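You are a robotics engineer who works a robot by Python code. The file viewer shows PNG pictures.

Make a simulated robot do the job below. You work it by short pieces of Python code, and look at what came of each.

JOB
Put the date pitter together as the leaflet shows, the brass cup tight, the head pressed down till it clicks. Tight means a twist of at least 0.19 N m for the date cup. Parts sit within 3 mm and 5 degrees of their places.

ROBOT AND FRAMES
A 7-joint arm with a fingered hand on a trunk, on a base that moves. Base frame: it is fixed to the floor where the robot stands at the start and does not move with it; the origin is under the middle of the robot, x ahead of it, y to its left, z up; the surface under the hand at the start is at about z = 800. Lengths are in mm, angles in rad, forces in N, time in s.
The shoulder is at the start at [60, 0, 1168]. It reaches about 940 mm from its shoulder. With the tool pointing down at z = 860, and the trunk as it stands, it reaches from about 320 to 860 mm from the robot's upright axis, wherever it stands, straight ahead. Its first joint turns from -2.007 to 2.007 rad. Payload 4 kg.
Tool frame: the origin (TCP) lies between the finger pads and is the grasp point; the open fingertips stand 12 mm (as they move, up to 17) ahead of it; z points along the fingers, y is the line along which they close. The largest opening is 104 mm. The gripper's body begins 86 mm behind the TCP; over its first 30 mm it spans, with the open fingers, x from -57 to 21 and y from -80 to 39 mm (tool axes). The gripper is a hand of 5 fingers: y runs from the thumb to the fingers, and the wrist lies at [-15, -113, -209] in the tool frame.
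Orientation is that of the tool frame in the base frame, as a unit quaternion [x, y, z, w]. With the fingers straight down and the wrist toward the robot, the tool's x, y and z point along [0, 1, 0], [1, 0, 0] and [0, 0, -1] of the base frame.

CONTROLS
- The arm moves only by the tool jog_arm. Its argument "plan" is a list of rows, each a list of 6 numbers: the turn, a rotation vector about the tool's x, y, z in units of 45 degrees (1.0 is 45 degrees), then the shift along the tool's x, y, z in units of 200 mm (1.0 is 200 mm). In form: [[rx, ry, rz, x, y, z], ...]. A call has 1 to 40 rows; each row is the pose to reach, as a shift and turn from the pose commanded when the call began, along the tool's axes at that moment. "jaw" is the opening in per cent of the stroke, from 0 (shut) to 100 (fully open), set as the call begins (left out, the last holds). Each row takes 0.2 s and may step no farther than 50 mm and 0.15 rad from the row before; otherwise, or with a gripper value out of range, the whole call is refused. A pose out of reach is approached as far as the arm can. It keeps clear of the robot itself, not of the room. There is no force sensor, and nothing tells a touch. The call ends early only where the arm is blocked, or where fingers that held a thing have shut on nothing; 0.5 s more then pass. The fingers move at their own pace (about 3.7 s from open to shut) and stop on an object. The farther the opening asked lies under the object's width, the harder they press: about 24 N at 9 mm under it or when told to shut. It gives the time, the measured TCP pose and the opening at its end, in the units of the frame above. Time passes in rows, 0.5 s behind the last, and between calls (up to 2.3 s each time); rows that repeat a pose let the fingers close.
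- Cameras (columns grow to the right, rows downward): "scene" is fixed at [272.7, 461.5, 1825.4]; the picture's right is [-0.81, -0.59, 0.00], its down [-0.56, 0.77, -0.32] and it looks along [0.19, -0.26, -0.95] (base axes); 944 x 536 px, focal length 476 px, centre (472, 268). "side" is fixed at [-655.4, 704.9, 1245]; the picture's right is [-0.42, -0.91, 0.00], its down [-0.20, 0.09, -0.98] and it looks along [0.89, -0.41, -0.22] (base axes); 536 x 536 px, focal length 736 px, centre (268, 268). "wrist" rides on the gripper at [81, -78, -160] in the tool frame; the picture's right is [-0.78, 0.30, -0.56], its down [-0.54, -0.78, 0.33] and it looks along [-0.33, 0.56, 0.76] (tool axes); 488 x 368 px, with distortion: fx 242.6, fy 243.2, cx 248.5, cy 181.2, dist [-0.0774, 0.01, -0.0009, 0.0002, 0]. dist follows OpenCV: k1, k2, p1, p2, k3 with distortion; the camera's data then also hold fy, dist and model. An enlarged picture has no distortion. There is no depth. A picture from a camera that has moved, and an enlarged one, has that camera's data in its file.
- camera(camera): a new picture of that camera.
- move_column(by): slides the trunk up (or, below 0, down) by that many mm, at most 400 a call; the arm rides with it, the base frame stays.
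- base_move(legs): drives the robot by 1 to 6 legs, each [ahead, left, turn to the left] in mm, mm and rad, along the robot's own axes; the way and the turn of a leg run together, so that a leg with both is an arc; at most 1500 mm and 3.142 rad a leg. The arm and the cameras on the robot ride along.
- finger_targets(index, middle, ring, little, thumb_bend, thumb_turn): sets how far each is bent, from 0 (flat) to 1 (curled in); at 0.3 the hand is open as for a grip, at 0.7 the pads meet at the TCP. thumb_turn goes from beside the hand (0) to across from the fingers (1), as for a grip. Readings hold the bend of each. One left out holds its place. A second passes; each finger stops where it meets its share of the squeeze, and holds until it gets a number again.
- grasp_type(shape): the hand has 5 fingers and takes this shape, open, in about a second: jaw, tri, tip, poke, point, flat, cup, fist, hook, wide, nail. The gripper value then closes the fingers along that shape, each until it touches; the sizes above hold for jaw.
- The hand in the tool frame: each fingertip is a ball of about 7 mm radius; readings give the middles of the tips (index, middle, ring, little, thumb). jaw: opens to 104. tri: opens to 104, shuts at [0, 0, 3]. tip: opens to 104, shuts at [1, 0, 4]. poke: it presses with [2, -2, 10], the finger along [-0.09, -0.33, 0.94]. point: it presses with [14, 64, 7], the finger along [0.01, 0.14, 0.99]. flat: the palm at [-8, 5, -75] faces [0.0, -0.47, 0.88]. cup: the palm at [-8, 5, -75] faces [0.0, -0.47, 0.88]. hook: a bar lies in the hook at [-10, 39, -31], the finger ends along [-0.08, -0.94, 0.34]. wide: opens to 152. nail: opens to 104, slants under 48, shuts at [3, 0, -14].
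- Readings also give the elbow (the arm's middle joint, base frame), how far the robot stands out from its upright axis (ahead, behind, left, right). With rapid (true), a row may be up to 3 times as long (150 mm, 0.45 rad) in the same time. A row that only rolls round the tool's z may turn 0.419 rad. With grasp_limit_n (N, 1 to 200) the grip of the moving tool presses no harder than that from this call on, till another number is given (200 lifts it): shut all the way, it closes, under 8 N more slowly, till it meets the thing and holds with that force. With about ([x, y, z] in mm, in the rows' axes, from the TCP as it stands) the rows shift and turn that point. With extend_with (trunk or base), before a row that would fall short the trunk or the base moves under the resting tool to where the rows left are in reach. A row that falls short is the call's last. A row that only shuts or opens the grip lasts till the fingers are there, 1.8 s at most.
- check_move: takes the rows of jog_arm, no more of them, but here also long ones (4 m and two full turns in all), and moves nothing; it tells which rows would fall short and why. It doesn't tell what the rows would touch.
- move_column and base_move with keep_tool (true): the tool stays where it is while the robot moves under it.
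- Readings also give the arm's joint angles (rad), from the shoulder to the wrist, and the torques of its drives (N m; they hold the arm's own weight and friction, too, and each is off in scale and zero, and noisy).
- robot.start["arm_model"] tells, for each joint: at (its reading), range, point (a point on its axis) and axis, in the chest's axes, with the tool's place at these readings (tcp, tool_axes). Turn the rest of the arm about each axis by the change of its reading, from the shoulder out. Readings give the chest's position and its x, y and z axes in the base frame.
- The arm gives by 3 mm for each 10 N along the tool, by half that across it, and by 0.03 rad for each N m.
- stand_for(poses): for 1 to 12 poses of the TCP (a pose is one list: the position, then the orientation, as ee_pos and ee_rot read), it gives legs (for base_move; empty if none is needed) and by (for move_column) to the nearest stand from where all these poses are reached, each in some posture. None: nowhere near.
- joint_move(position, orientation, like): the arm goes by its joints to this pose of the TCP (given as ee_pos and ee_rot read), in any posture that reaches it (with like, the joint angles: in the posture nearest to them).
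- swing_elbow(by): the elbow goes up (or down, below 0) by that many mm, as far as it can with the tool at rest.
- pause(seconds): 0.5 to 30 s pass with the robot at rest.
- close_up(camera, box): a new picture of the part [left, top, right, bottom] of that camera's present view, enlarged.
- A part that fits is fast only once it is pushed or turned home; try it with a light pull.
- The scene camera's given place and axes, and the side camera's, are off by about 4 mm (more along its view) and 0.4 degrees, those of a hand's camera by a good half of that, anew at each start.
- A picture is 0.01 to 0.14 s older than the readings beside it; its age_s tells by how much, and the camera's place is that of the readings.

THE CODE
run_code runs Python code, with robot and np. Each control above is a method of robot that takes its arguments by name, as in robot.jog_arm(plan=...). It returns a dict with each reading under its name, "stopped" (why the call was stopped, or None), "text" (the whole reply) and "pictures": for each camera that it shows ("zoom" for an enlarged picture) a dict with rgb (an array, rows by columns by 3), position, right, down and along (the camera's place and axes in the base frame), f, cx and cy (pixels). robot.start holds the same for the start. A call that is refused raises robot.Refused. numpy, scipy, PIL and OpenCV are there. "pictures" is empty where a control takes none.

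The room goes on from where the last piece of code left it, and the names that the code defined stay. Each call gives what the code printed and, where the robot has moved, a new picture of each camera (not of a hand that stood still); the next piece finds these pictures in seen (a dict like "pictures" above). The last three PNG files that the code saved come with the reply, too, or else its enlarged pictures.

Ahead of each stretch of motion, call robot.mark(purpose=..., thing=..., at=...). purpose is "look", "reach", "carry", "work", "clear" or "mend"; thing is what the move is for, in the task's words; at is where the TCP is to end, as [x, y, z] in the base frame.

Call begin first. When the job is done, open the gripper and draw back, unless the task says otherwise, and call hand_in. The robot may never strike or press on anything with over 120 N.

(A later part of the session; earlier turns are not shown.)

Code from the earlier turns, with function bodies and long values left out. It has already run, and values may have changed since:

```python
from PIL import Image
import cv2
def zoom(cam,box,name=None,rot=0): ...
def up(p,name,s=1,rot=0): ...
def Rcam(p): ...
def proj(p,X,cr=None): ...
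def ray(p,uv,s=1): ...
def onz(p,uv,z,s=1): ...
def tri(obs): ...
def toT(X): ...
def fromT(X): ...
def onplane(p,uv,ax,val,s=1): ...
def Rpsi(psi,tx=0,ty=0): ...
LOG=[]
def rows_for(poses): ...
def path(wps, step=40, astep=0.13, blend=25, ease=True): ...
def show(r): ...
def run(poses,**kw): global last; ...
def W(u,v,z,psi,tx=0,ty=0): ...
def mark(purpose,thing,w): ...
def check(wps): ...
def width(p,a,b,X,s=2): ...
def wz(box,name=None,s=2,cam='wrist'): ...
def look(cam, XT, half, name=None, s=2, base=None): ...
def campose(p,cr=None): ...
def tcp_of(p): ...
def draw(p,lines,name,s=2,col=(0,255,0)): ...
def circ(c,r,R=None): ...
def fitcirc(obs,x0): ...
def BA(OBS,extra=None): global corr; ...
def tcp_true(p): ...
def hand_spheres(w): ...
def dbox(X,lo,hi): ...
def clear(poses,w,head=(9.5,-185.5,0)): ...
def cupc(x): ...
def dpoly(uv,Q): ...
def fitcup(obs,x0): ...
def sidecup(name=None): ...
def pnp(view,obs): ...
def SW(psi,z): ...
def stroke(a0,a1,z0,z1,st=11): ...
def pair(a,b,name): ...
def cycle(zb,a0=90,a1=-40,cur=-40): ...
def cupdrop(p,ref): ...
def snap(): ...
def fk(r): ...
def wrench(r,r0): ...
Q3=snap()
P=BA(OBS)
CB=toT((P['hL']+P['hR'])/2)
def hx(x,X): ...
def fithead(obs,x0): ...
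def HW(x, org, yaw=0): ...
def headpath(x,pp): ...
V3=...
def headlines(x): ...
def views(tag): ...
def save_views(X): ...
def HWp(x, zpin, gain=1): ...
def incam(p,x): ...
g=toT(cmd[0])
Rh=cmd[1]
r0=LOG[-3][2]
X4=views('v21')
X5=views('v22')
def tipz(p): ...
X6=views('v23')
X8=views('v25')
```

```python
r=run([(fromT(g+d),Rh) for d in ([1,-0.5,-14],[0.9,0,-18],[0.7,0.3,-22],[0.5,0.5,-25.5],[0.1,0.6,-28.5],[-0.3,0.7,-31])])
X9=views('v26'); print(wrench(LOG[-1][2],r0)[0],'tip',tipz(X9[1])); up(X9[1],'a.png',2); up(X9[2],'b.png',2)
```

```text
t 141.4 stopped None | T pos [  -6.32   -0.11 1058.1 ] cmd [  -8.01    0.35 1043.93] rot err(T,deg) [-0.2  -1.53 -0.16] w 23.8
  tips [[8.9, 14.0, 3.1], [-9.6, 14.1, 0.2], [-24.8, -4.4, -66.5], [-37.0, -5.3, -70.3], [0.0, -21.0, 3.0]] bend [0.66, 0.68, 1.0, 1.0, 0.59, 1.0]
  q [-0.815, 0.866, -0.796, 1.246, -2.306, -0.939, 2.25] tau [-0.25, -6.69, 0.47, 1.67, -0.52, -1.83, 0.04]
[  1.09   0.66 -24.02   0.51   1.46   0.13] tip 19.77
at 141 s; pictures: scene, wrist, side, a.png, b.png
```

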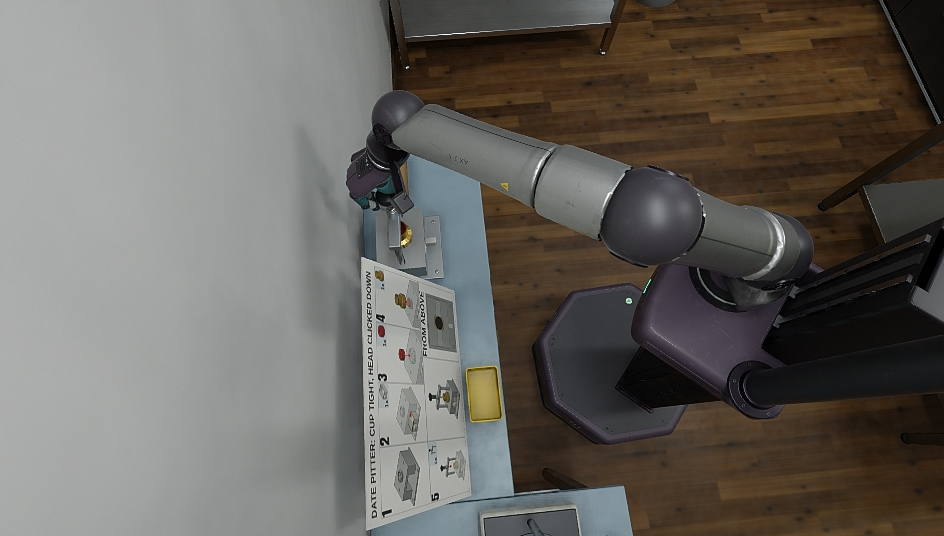

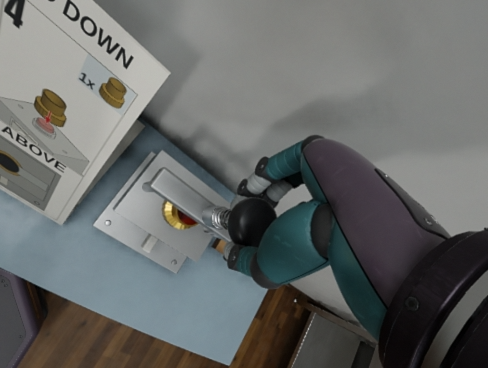

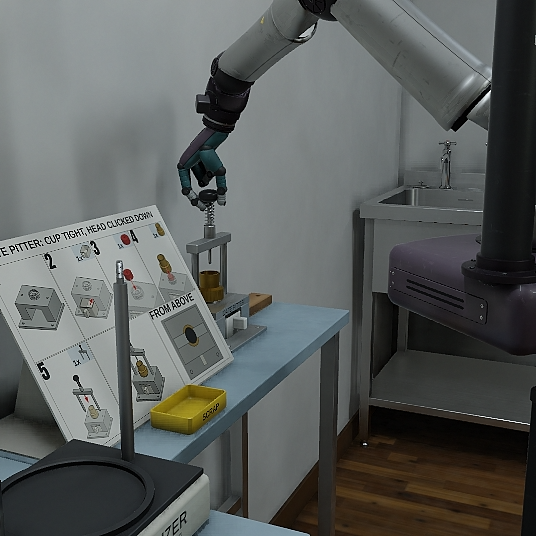

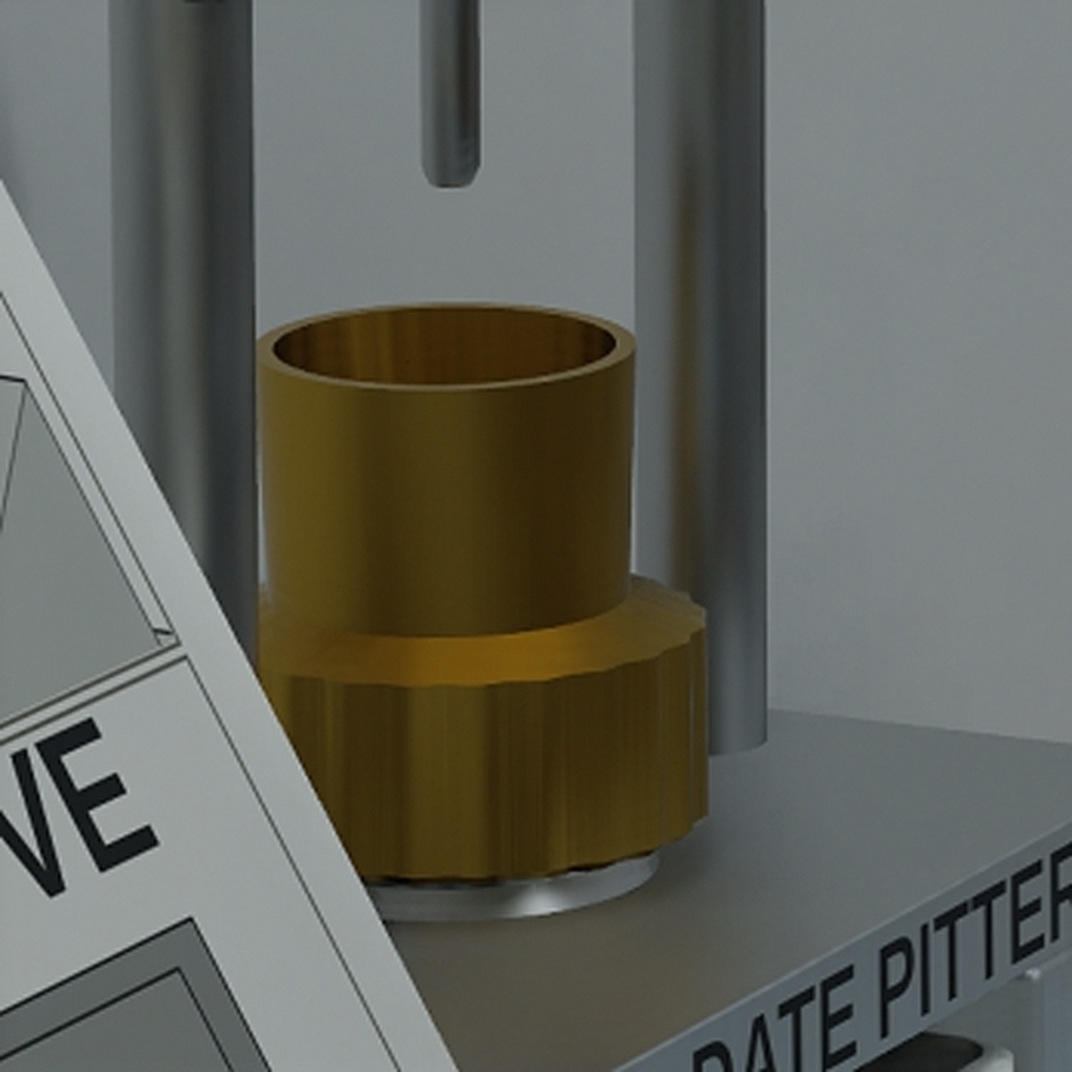

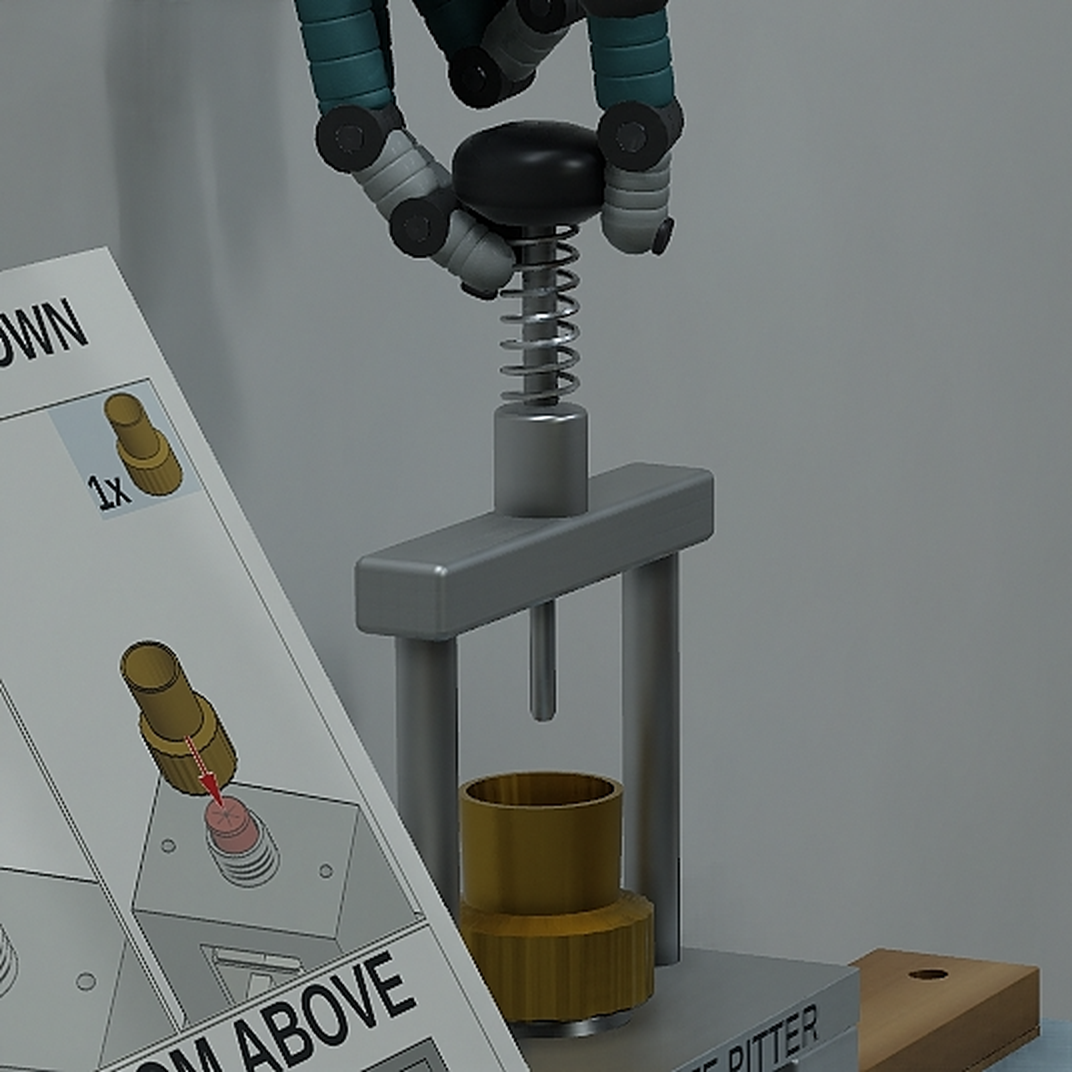

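```python
mark('work','head',(fromT(g+[0.3,-0.5,-11.5]),Rh))
r=run([(fromT(g+d),Rh) for d in ([0,0.5,-26],[0.2,0,-20],[0.3,-0.3,-15.5],[0.3,-0.5,-12.8],[0.3,-0.5,-11.5])])
X10=views('v27'); print(wrench(LOG[-1][2],r0)[0],'tip',tipz(X10[1])); up(X10[1],'a.png',2); up(X10[2],'b.png',2)
```

```text
t 143.0 stopped None | T pos [  -7.77   -1.9  1061.5 ] cmd [  -7.41   -0.85 1063.43] rot err(T,deg) [ 0.17 -0.7  -0.2 ] w 22.2
  tips [[9.3, 17.2, 3.2], [-8.4, 17.5, 3.0], [-24.8, -4.4, -66.5], [-37.0, -5.3, -70.3], [0.2, -20.5, 2.8]] bend [0.62, 0.63, 1.0, 1.0, 0.6, 1.0]
  q [-0.82, 0.855, -0.808, 1.25, -2.314, -0.962, 2.255] tau [-0.4, -23.53, -5.1, -7.77, 0.3, -0.49, 0.19]
[ 0.39  1.58  6.12  0.19  1.28 -0.06] tip 19.75
at 143 s; pictures: scene, wrist, side, a.png, b.png
```

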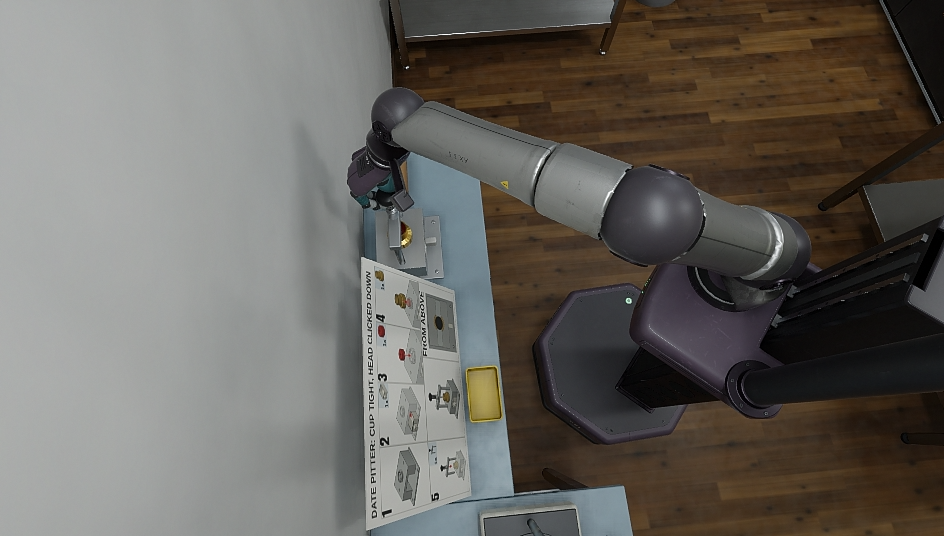

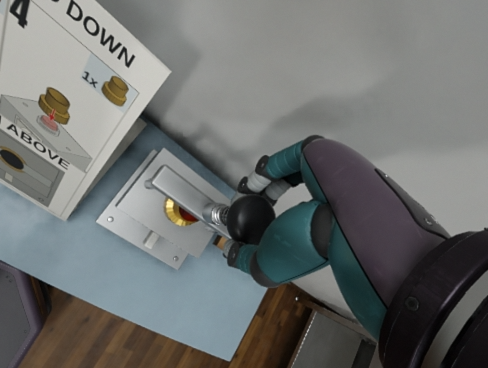

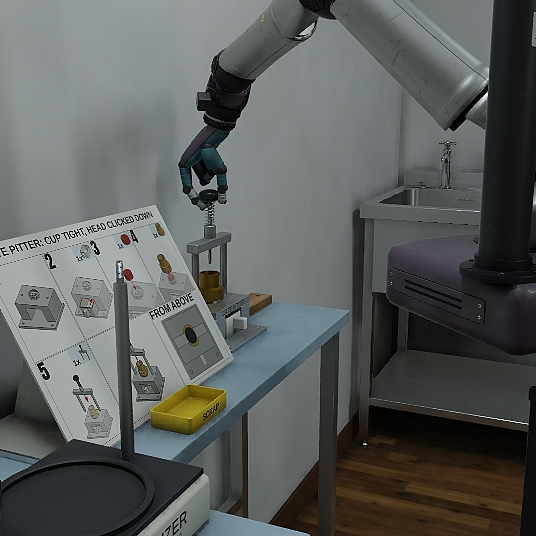

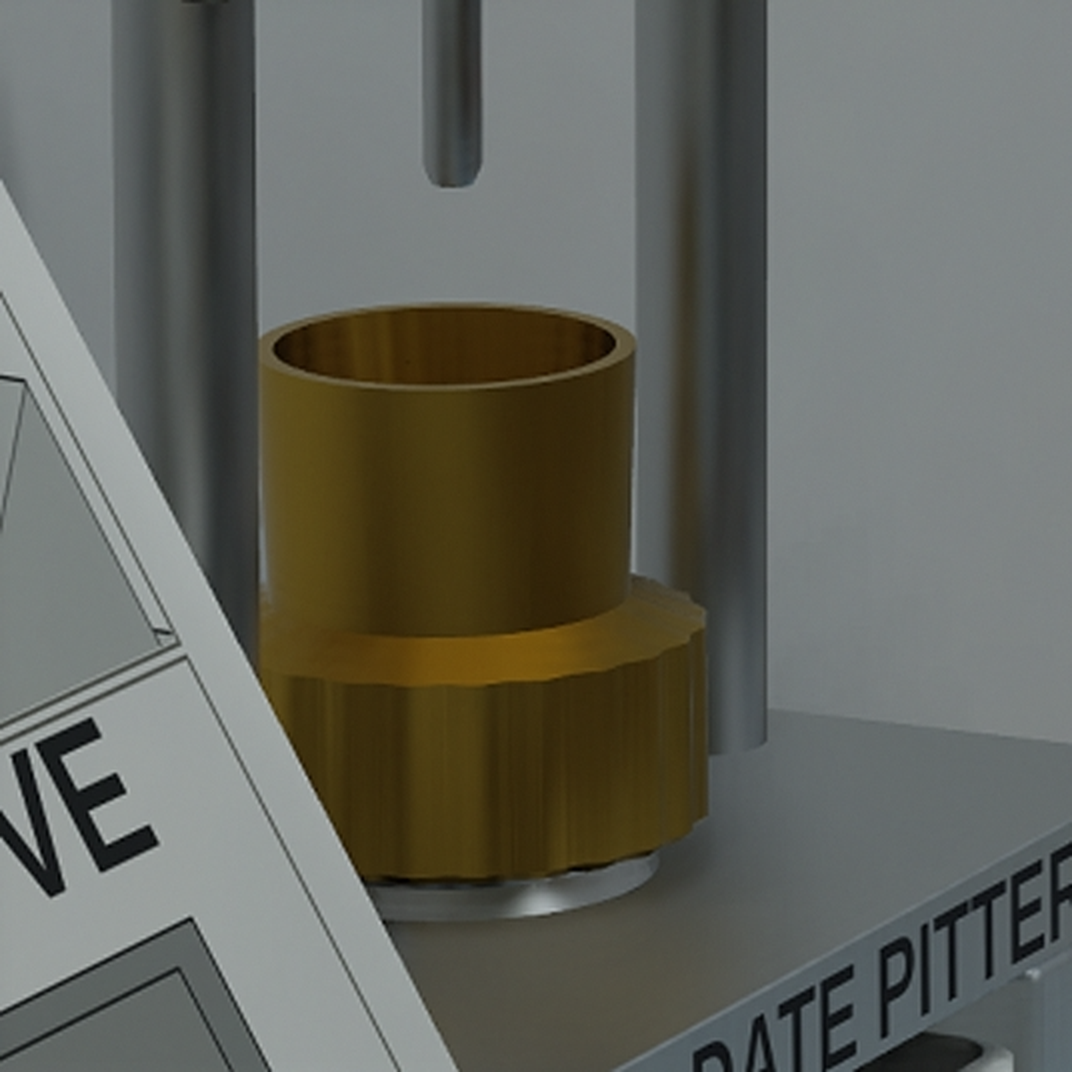

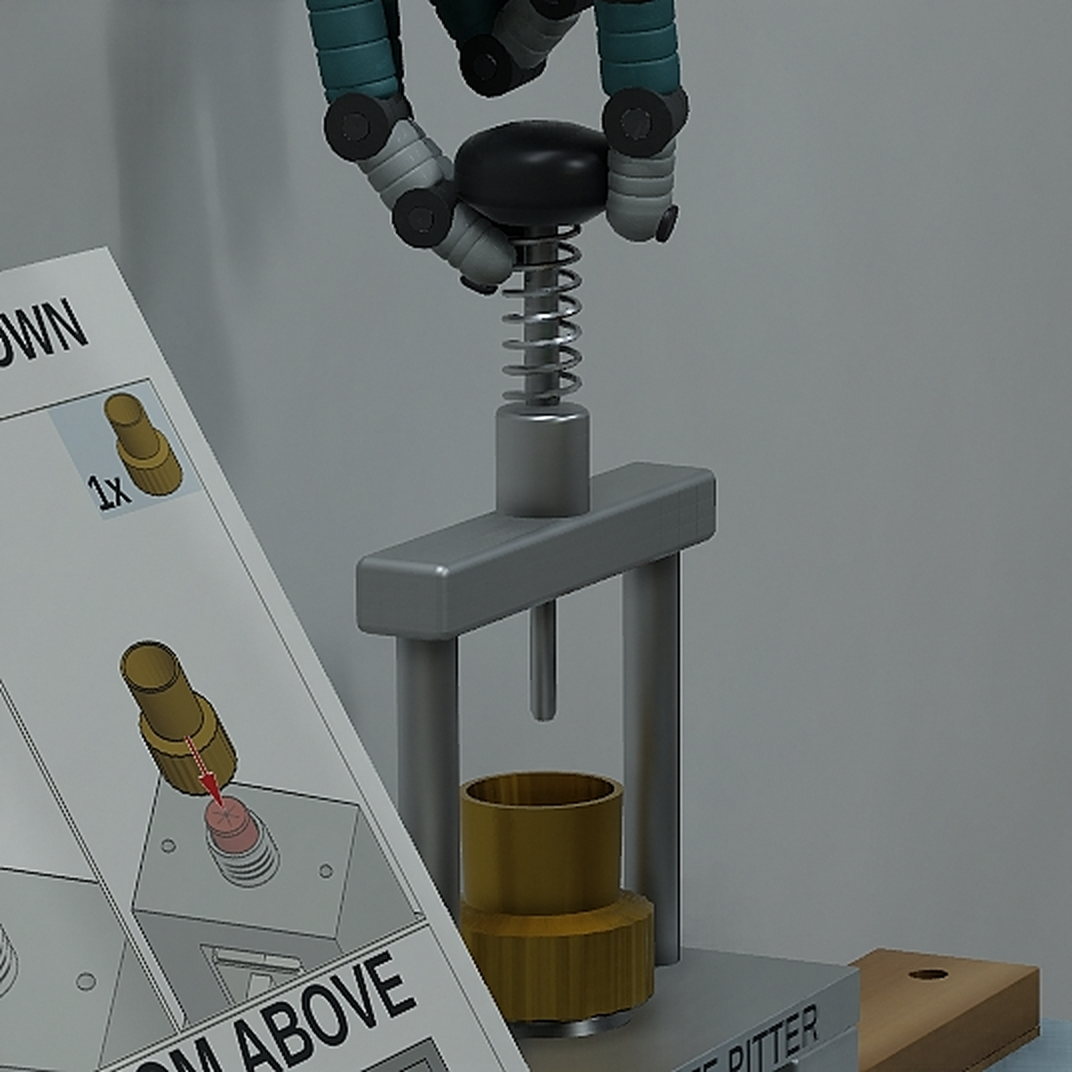

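```python
wf=W(-150,0,1170,-5)
mark('clear','head',wf)
r=run([(fromT(g+d),Rh) for d in ([0.8,-0.3,-14],[1.5,0,-15.5],[2.5,0,-15.5],[3.5,0,-15.5],[4,0,-15.5])],jaw=60)
X11=views('v28'); print('tip',tipz(X11[1])); up(X11[2],'a.png',2)
pp=path([(fromT([2,-0.5,1120]),Rh),wf],step=32,blend=16)
c=clear(pp,r['grip_width'],(0,-0.4,49.5)); print(c)
if min(c.values())>=2 and r['grip_width']>55:
    r=run(pp)
    Z1=look('side',[0,-20,900],55); print('tip',tipz(Z1))
    Z2=look('side',[-20,0,945],155,'b.png'); Z3=look('wrist',[-20,0,920],130,'c.png')
```

```text
t 144.6 stopped None | T pos [  -4.44    0.36 1060.  ] cmd [  -3.71   -0.35 1059.43] rot err(T,deg) [ 0.16  0.07 -0.29] w 62.2
  tips [[8.6, 38.1, 3.6], [-7.7, 37.7, 4.0], [-25.5, -7.0, -56.4], [-35.9, -7.9, -61.9], [-0.4, -39.0, 2.9]] bend [0.46, 0.46, 0.96, 0.96, 0.46, 1.0]
  q [-0.817, 0.878, -0.808, 1.22, -2.316, -0.979, 2.272] tau [0.56, -20.25, -3.7, -6.07, 0.32, 0.35, 0.06]
tip 19.67
{'leaflet': 83, 'wall': 21, 'base': 179, 'bar': 64, 'knob': 6, 'stem': 15}
t 146.9 stopped None | T pos [-150.33    0.68 1169.  ] cmd [-150.    0. 1170.] rot err(T,deg) [ 0.21  0.09 -0.18] w 62.2
  tips [[8.6, 38.1, 3.6], [-7.7, 37.7, 4.0], [-25.0, -6.7, -55.5], [-35.9, -7.9, -61.9], [-0.4, -39.0, 2.9]] bend [0.46, 0.46, 0.95, 0.96, 0.46, 1.0]
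  q [-1.005, 0.229, -0.965, 1.826, -2.363, -0.744, 2.145] tau [0.28, -8.78, -1.73, -7.24, 0.51, 0.2, 0.11]
tip 19.67
at 147 s; pictures: scene, wrist, side, a.png, b.png, c.png
```

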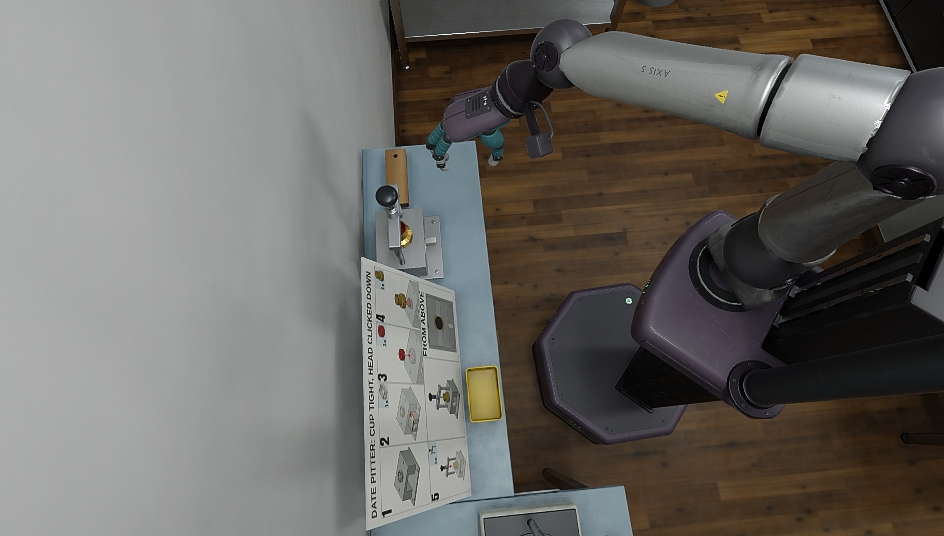

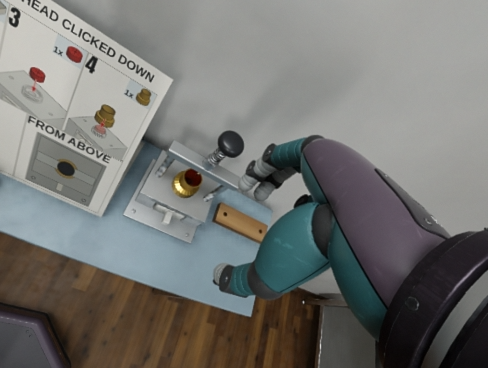

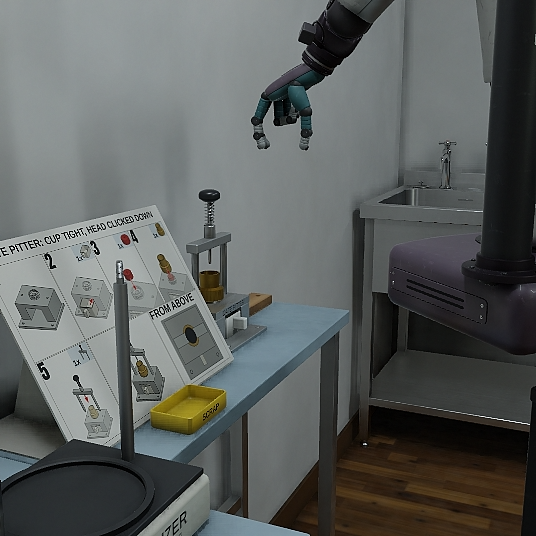

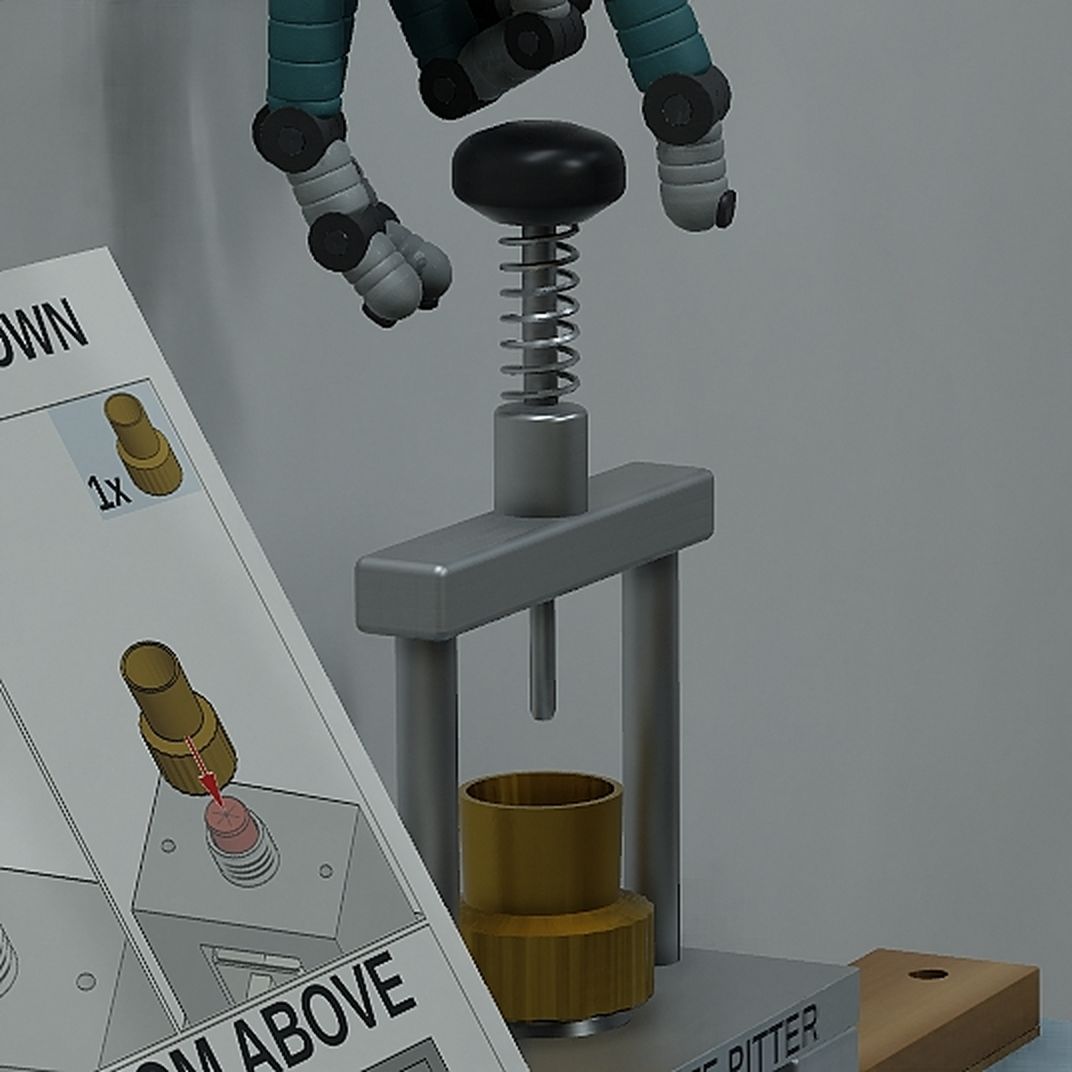

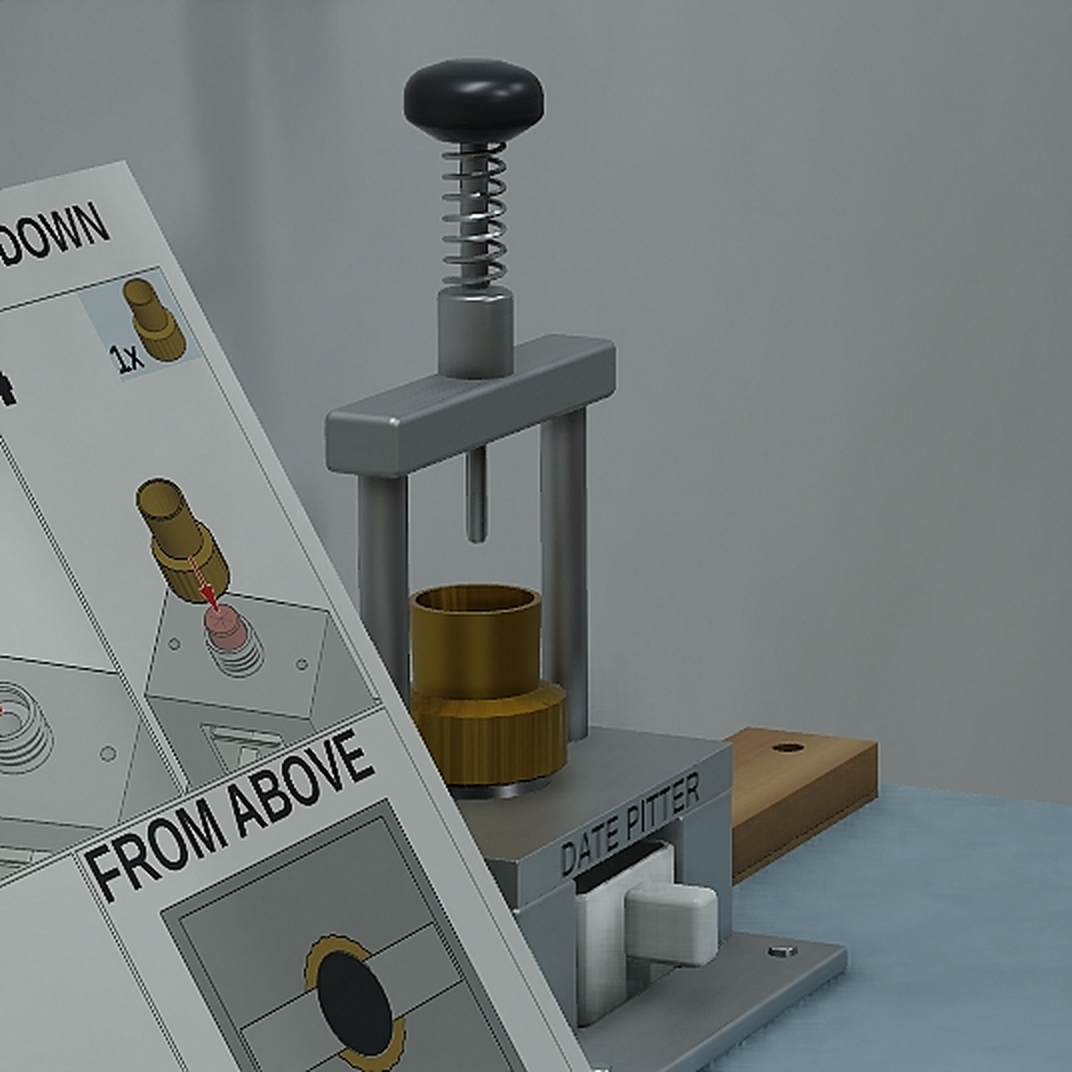

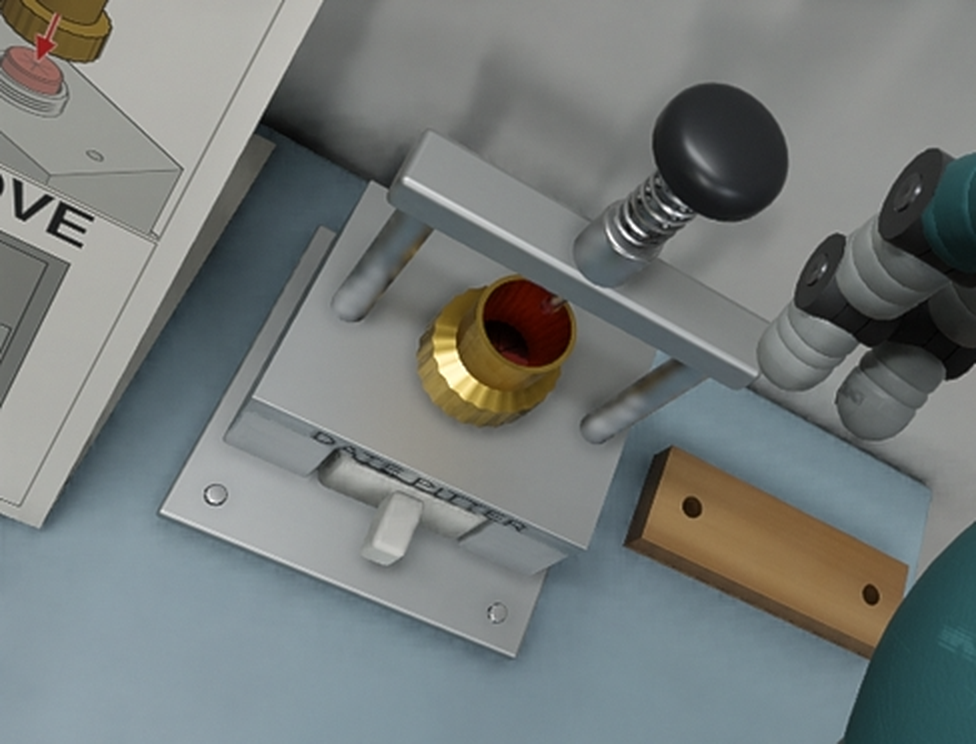

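```python
Hm=cv2.getPerspectiveTransform(np.float32([(194,407),(946,358),(850,664),(141,720)]),np.float32([(104,70),(104,-70),(0,-70),(0,70)]))
print('leaflet knob end',cv2.perspectiveTransform(np.float32([[(448,763),(519,758)]]),Hm)[0])
fr=toT(P['FR'])[0]
print('real knob end',[toT(onz(V3,uv,841))-[fr,CB[1],0] for uv in [(746,285),(700,271),(703,313)]])
Z4=look('scene',[0,0,900],40)
im=Image.new('RGB',(1400,700))
for i,Q in enumerate((Q3[2],Z4)): im.paste(Image.fromarray(Q['rgb'][80:500,270:690]).resize((700,700),Image.LANCZOS),(700*i,0))
im.save('a.png')
Z5=look('wrist',[-25,0,865],65,'b.png'); up(Z1,'c.png',2)
```

```text
leaflet knob end [[-24.83   7.31]
 [-25.14  -6.95]]
real knob end [array([-25.38,  -3.24, 841.  ]), array([-12.24,  -8.9 , 841.  ]), array([-12.26,   4.4 , 841.  ])]
at 147 s; pictures: a.png, b.png, c.png
```

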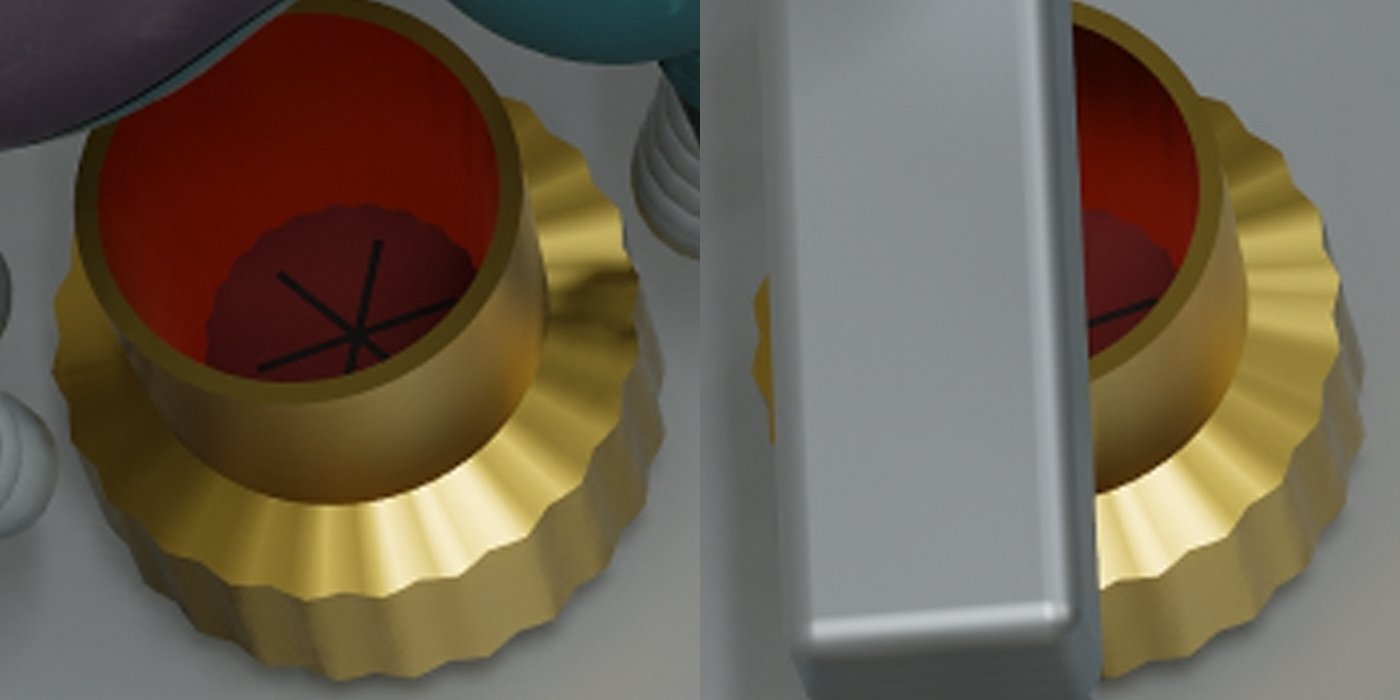

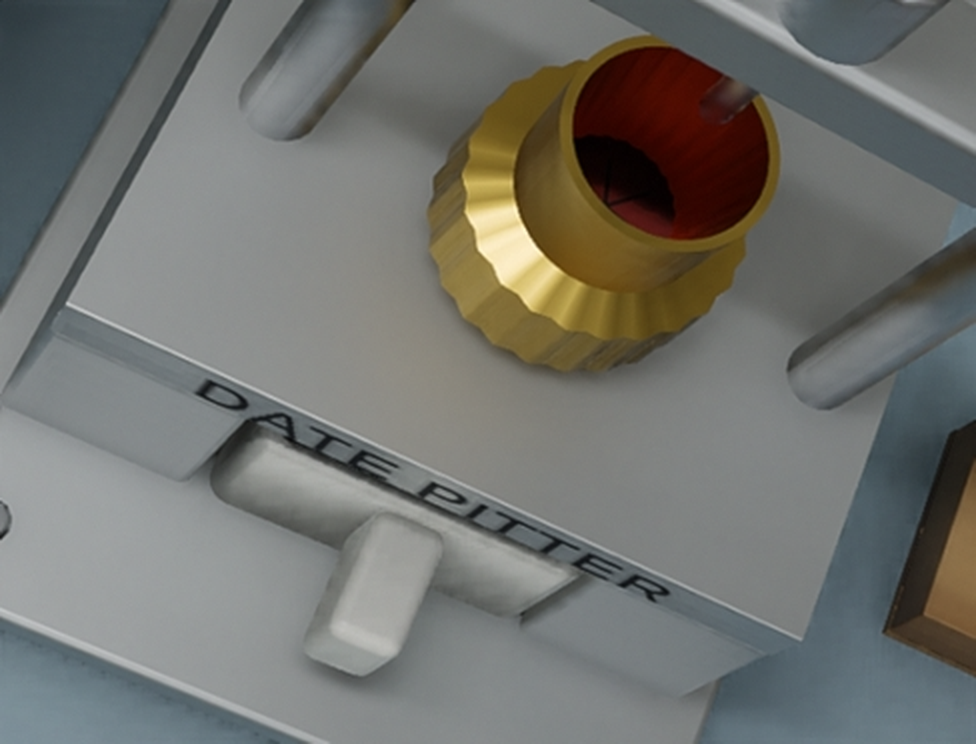

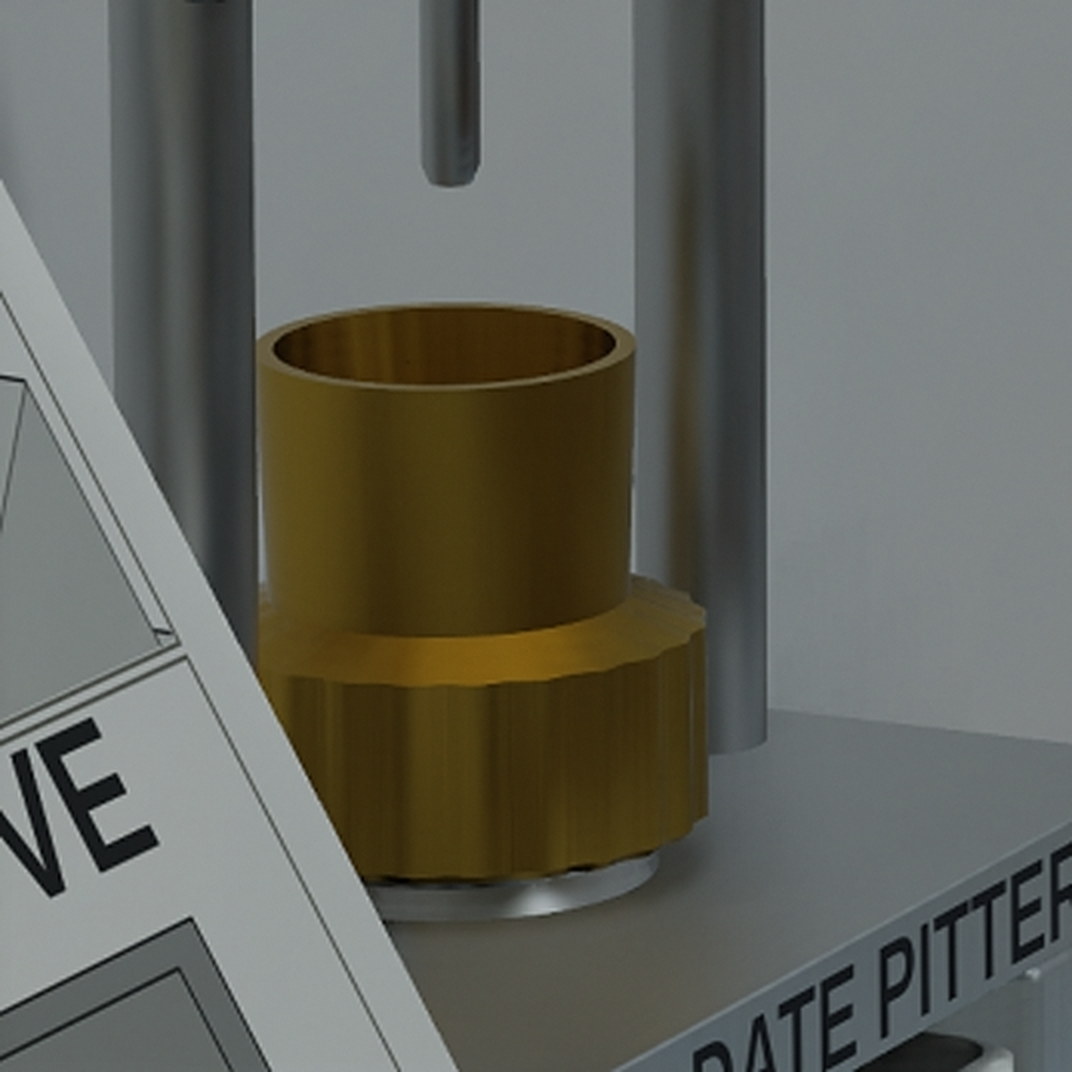

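Request:
hand_in()

```text
Handed in.
```

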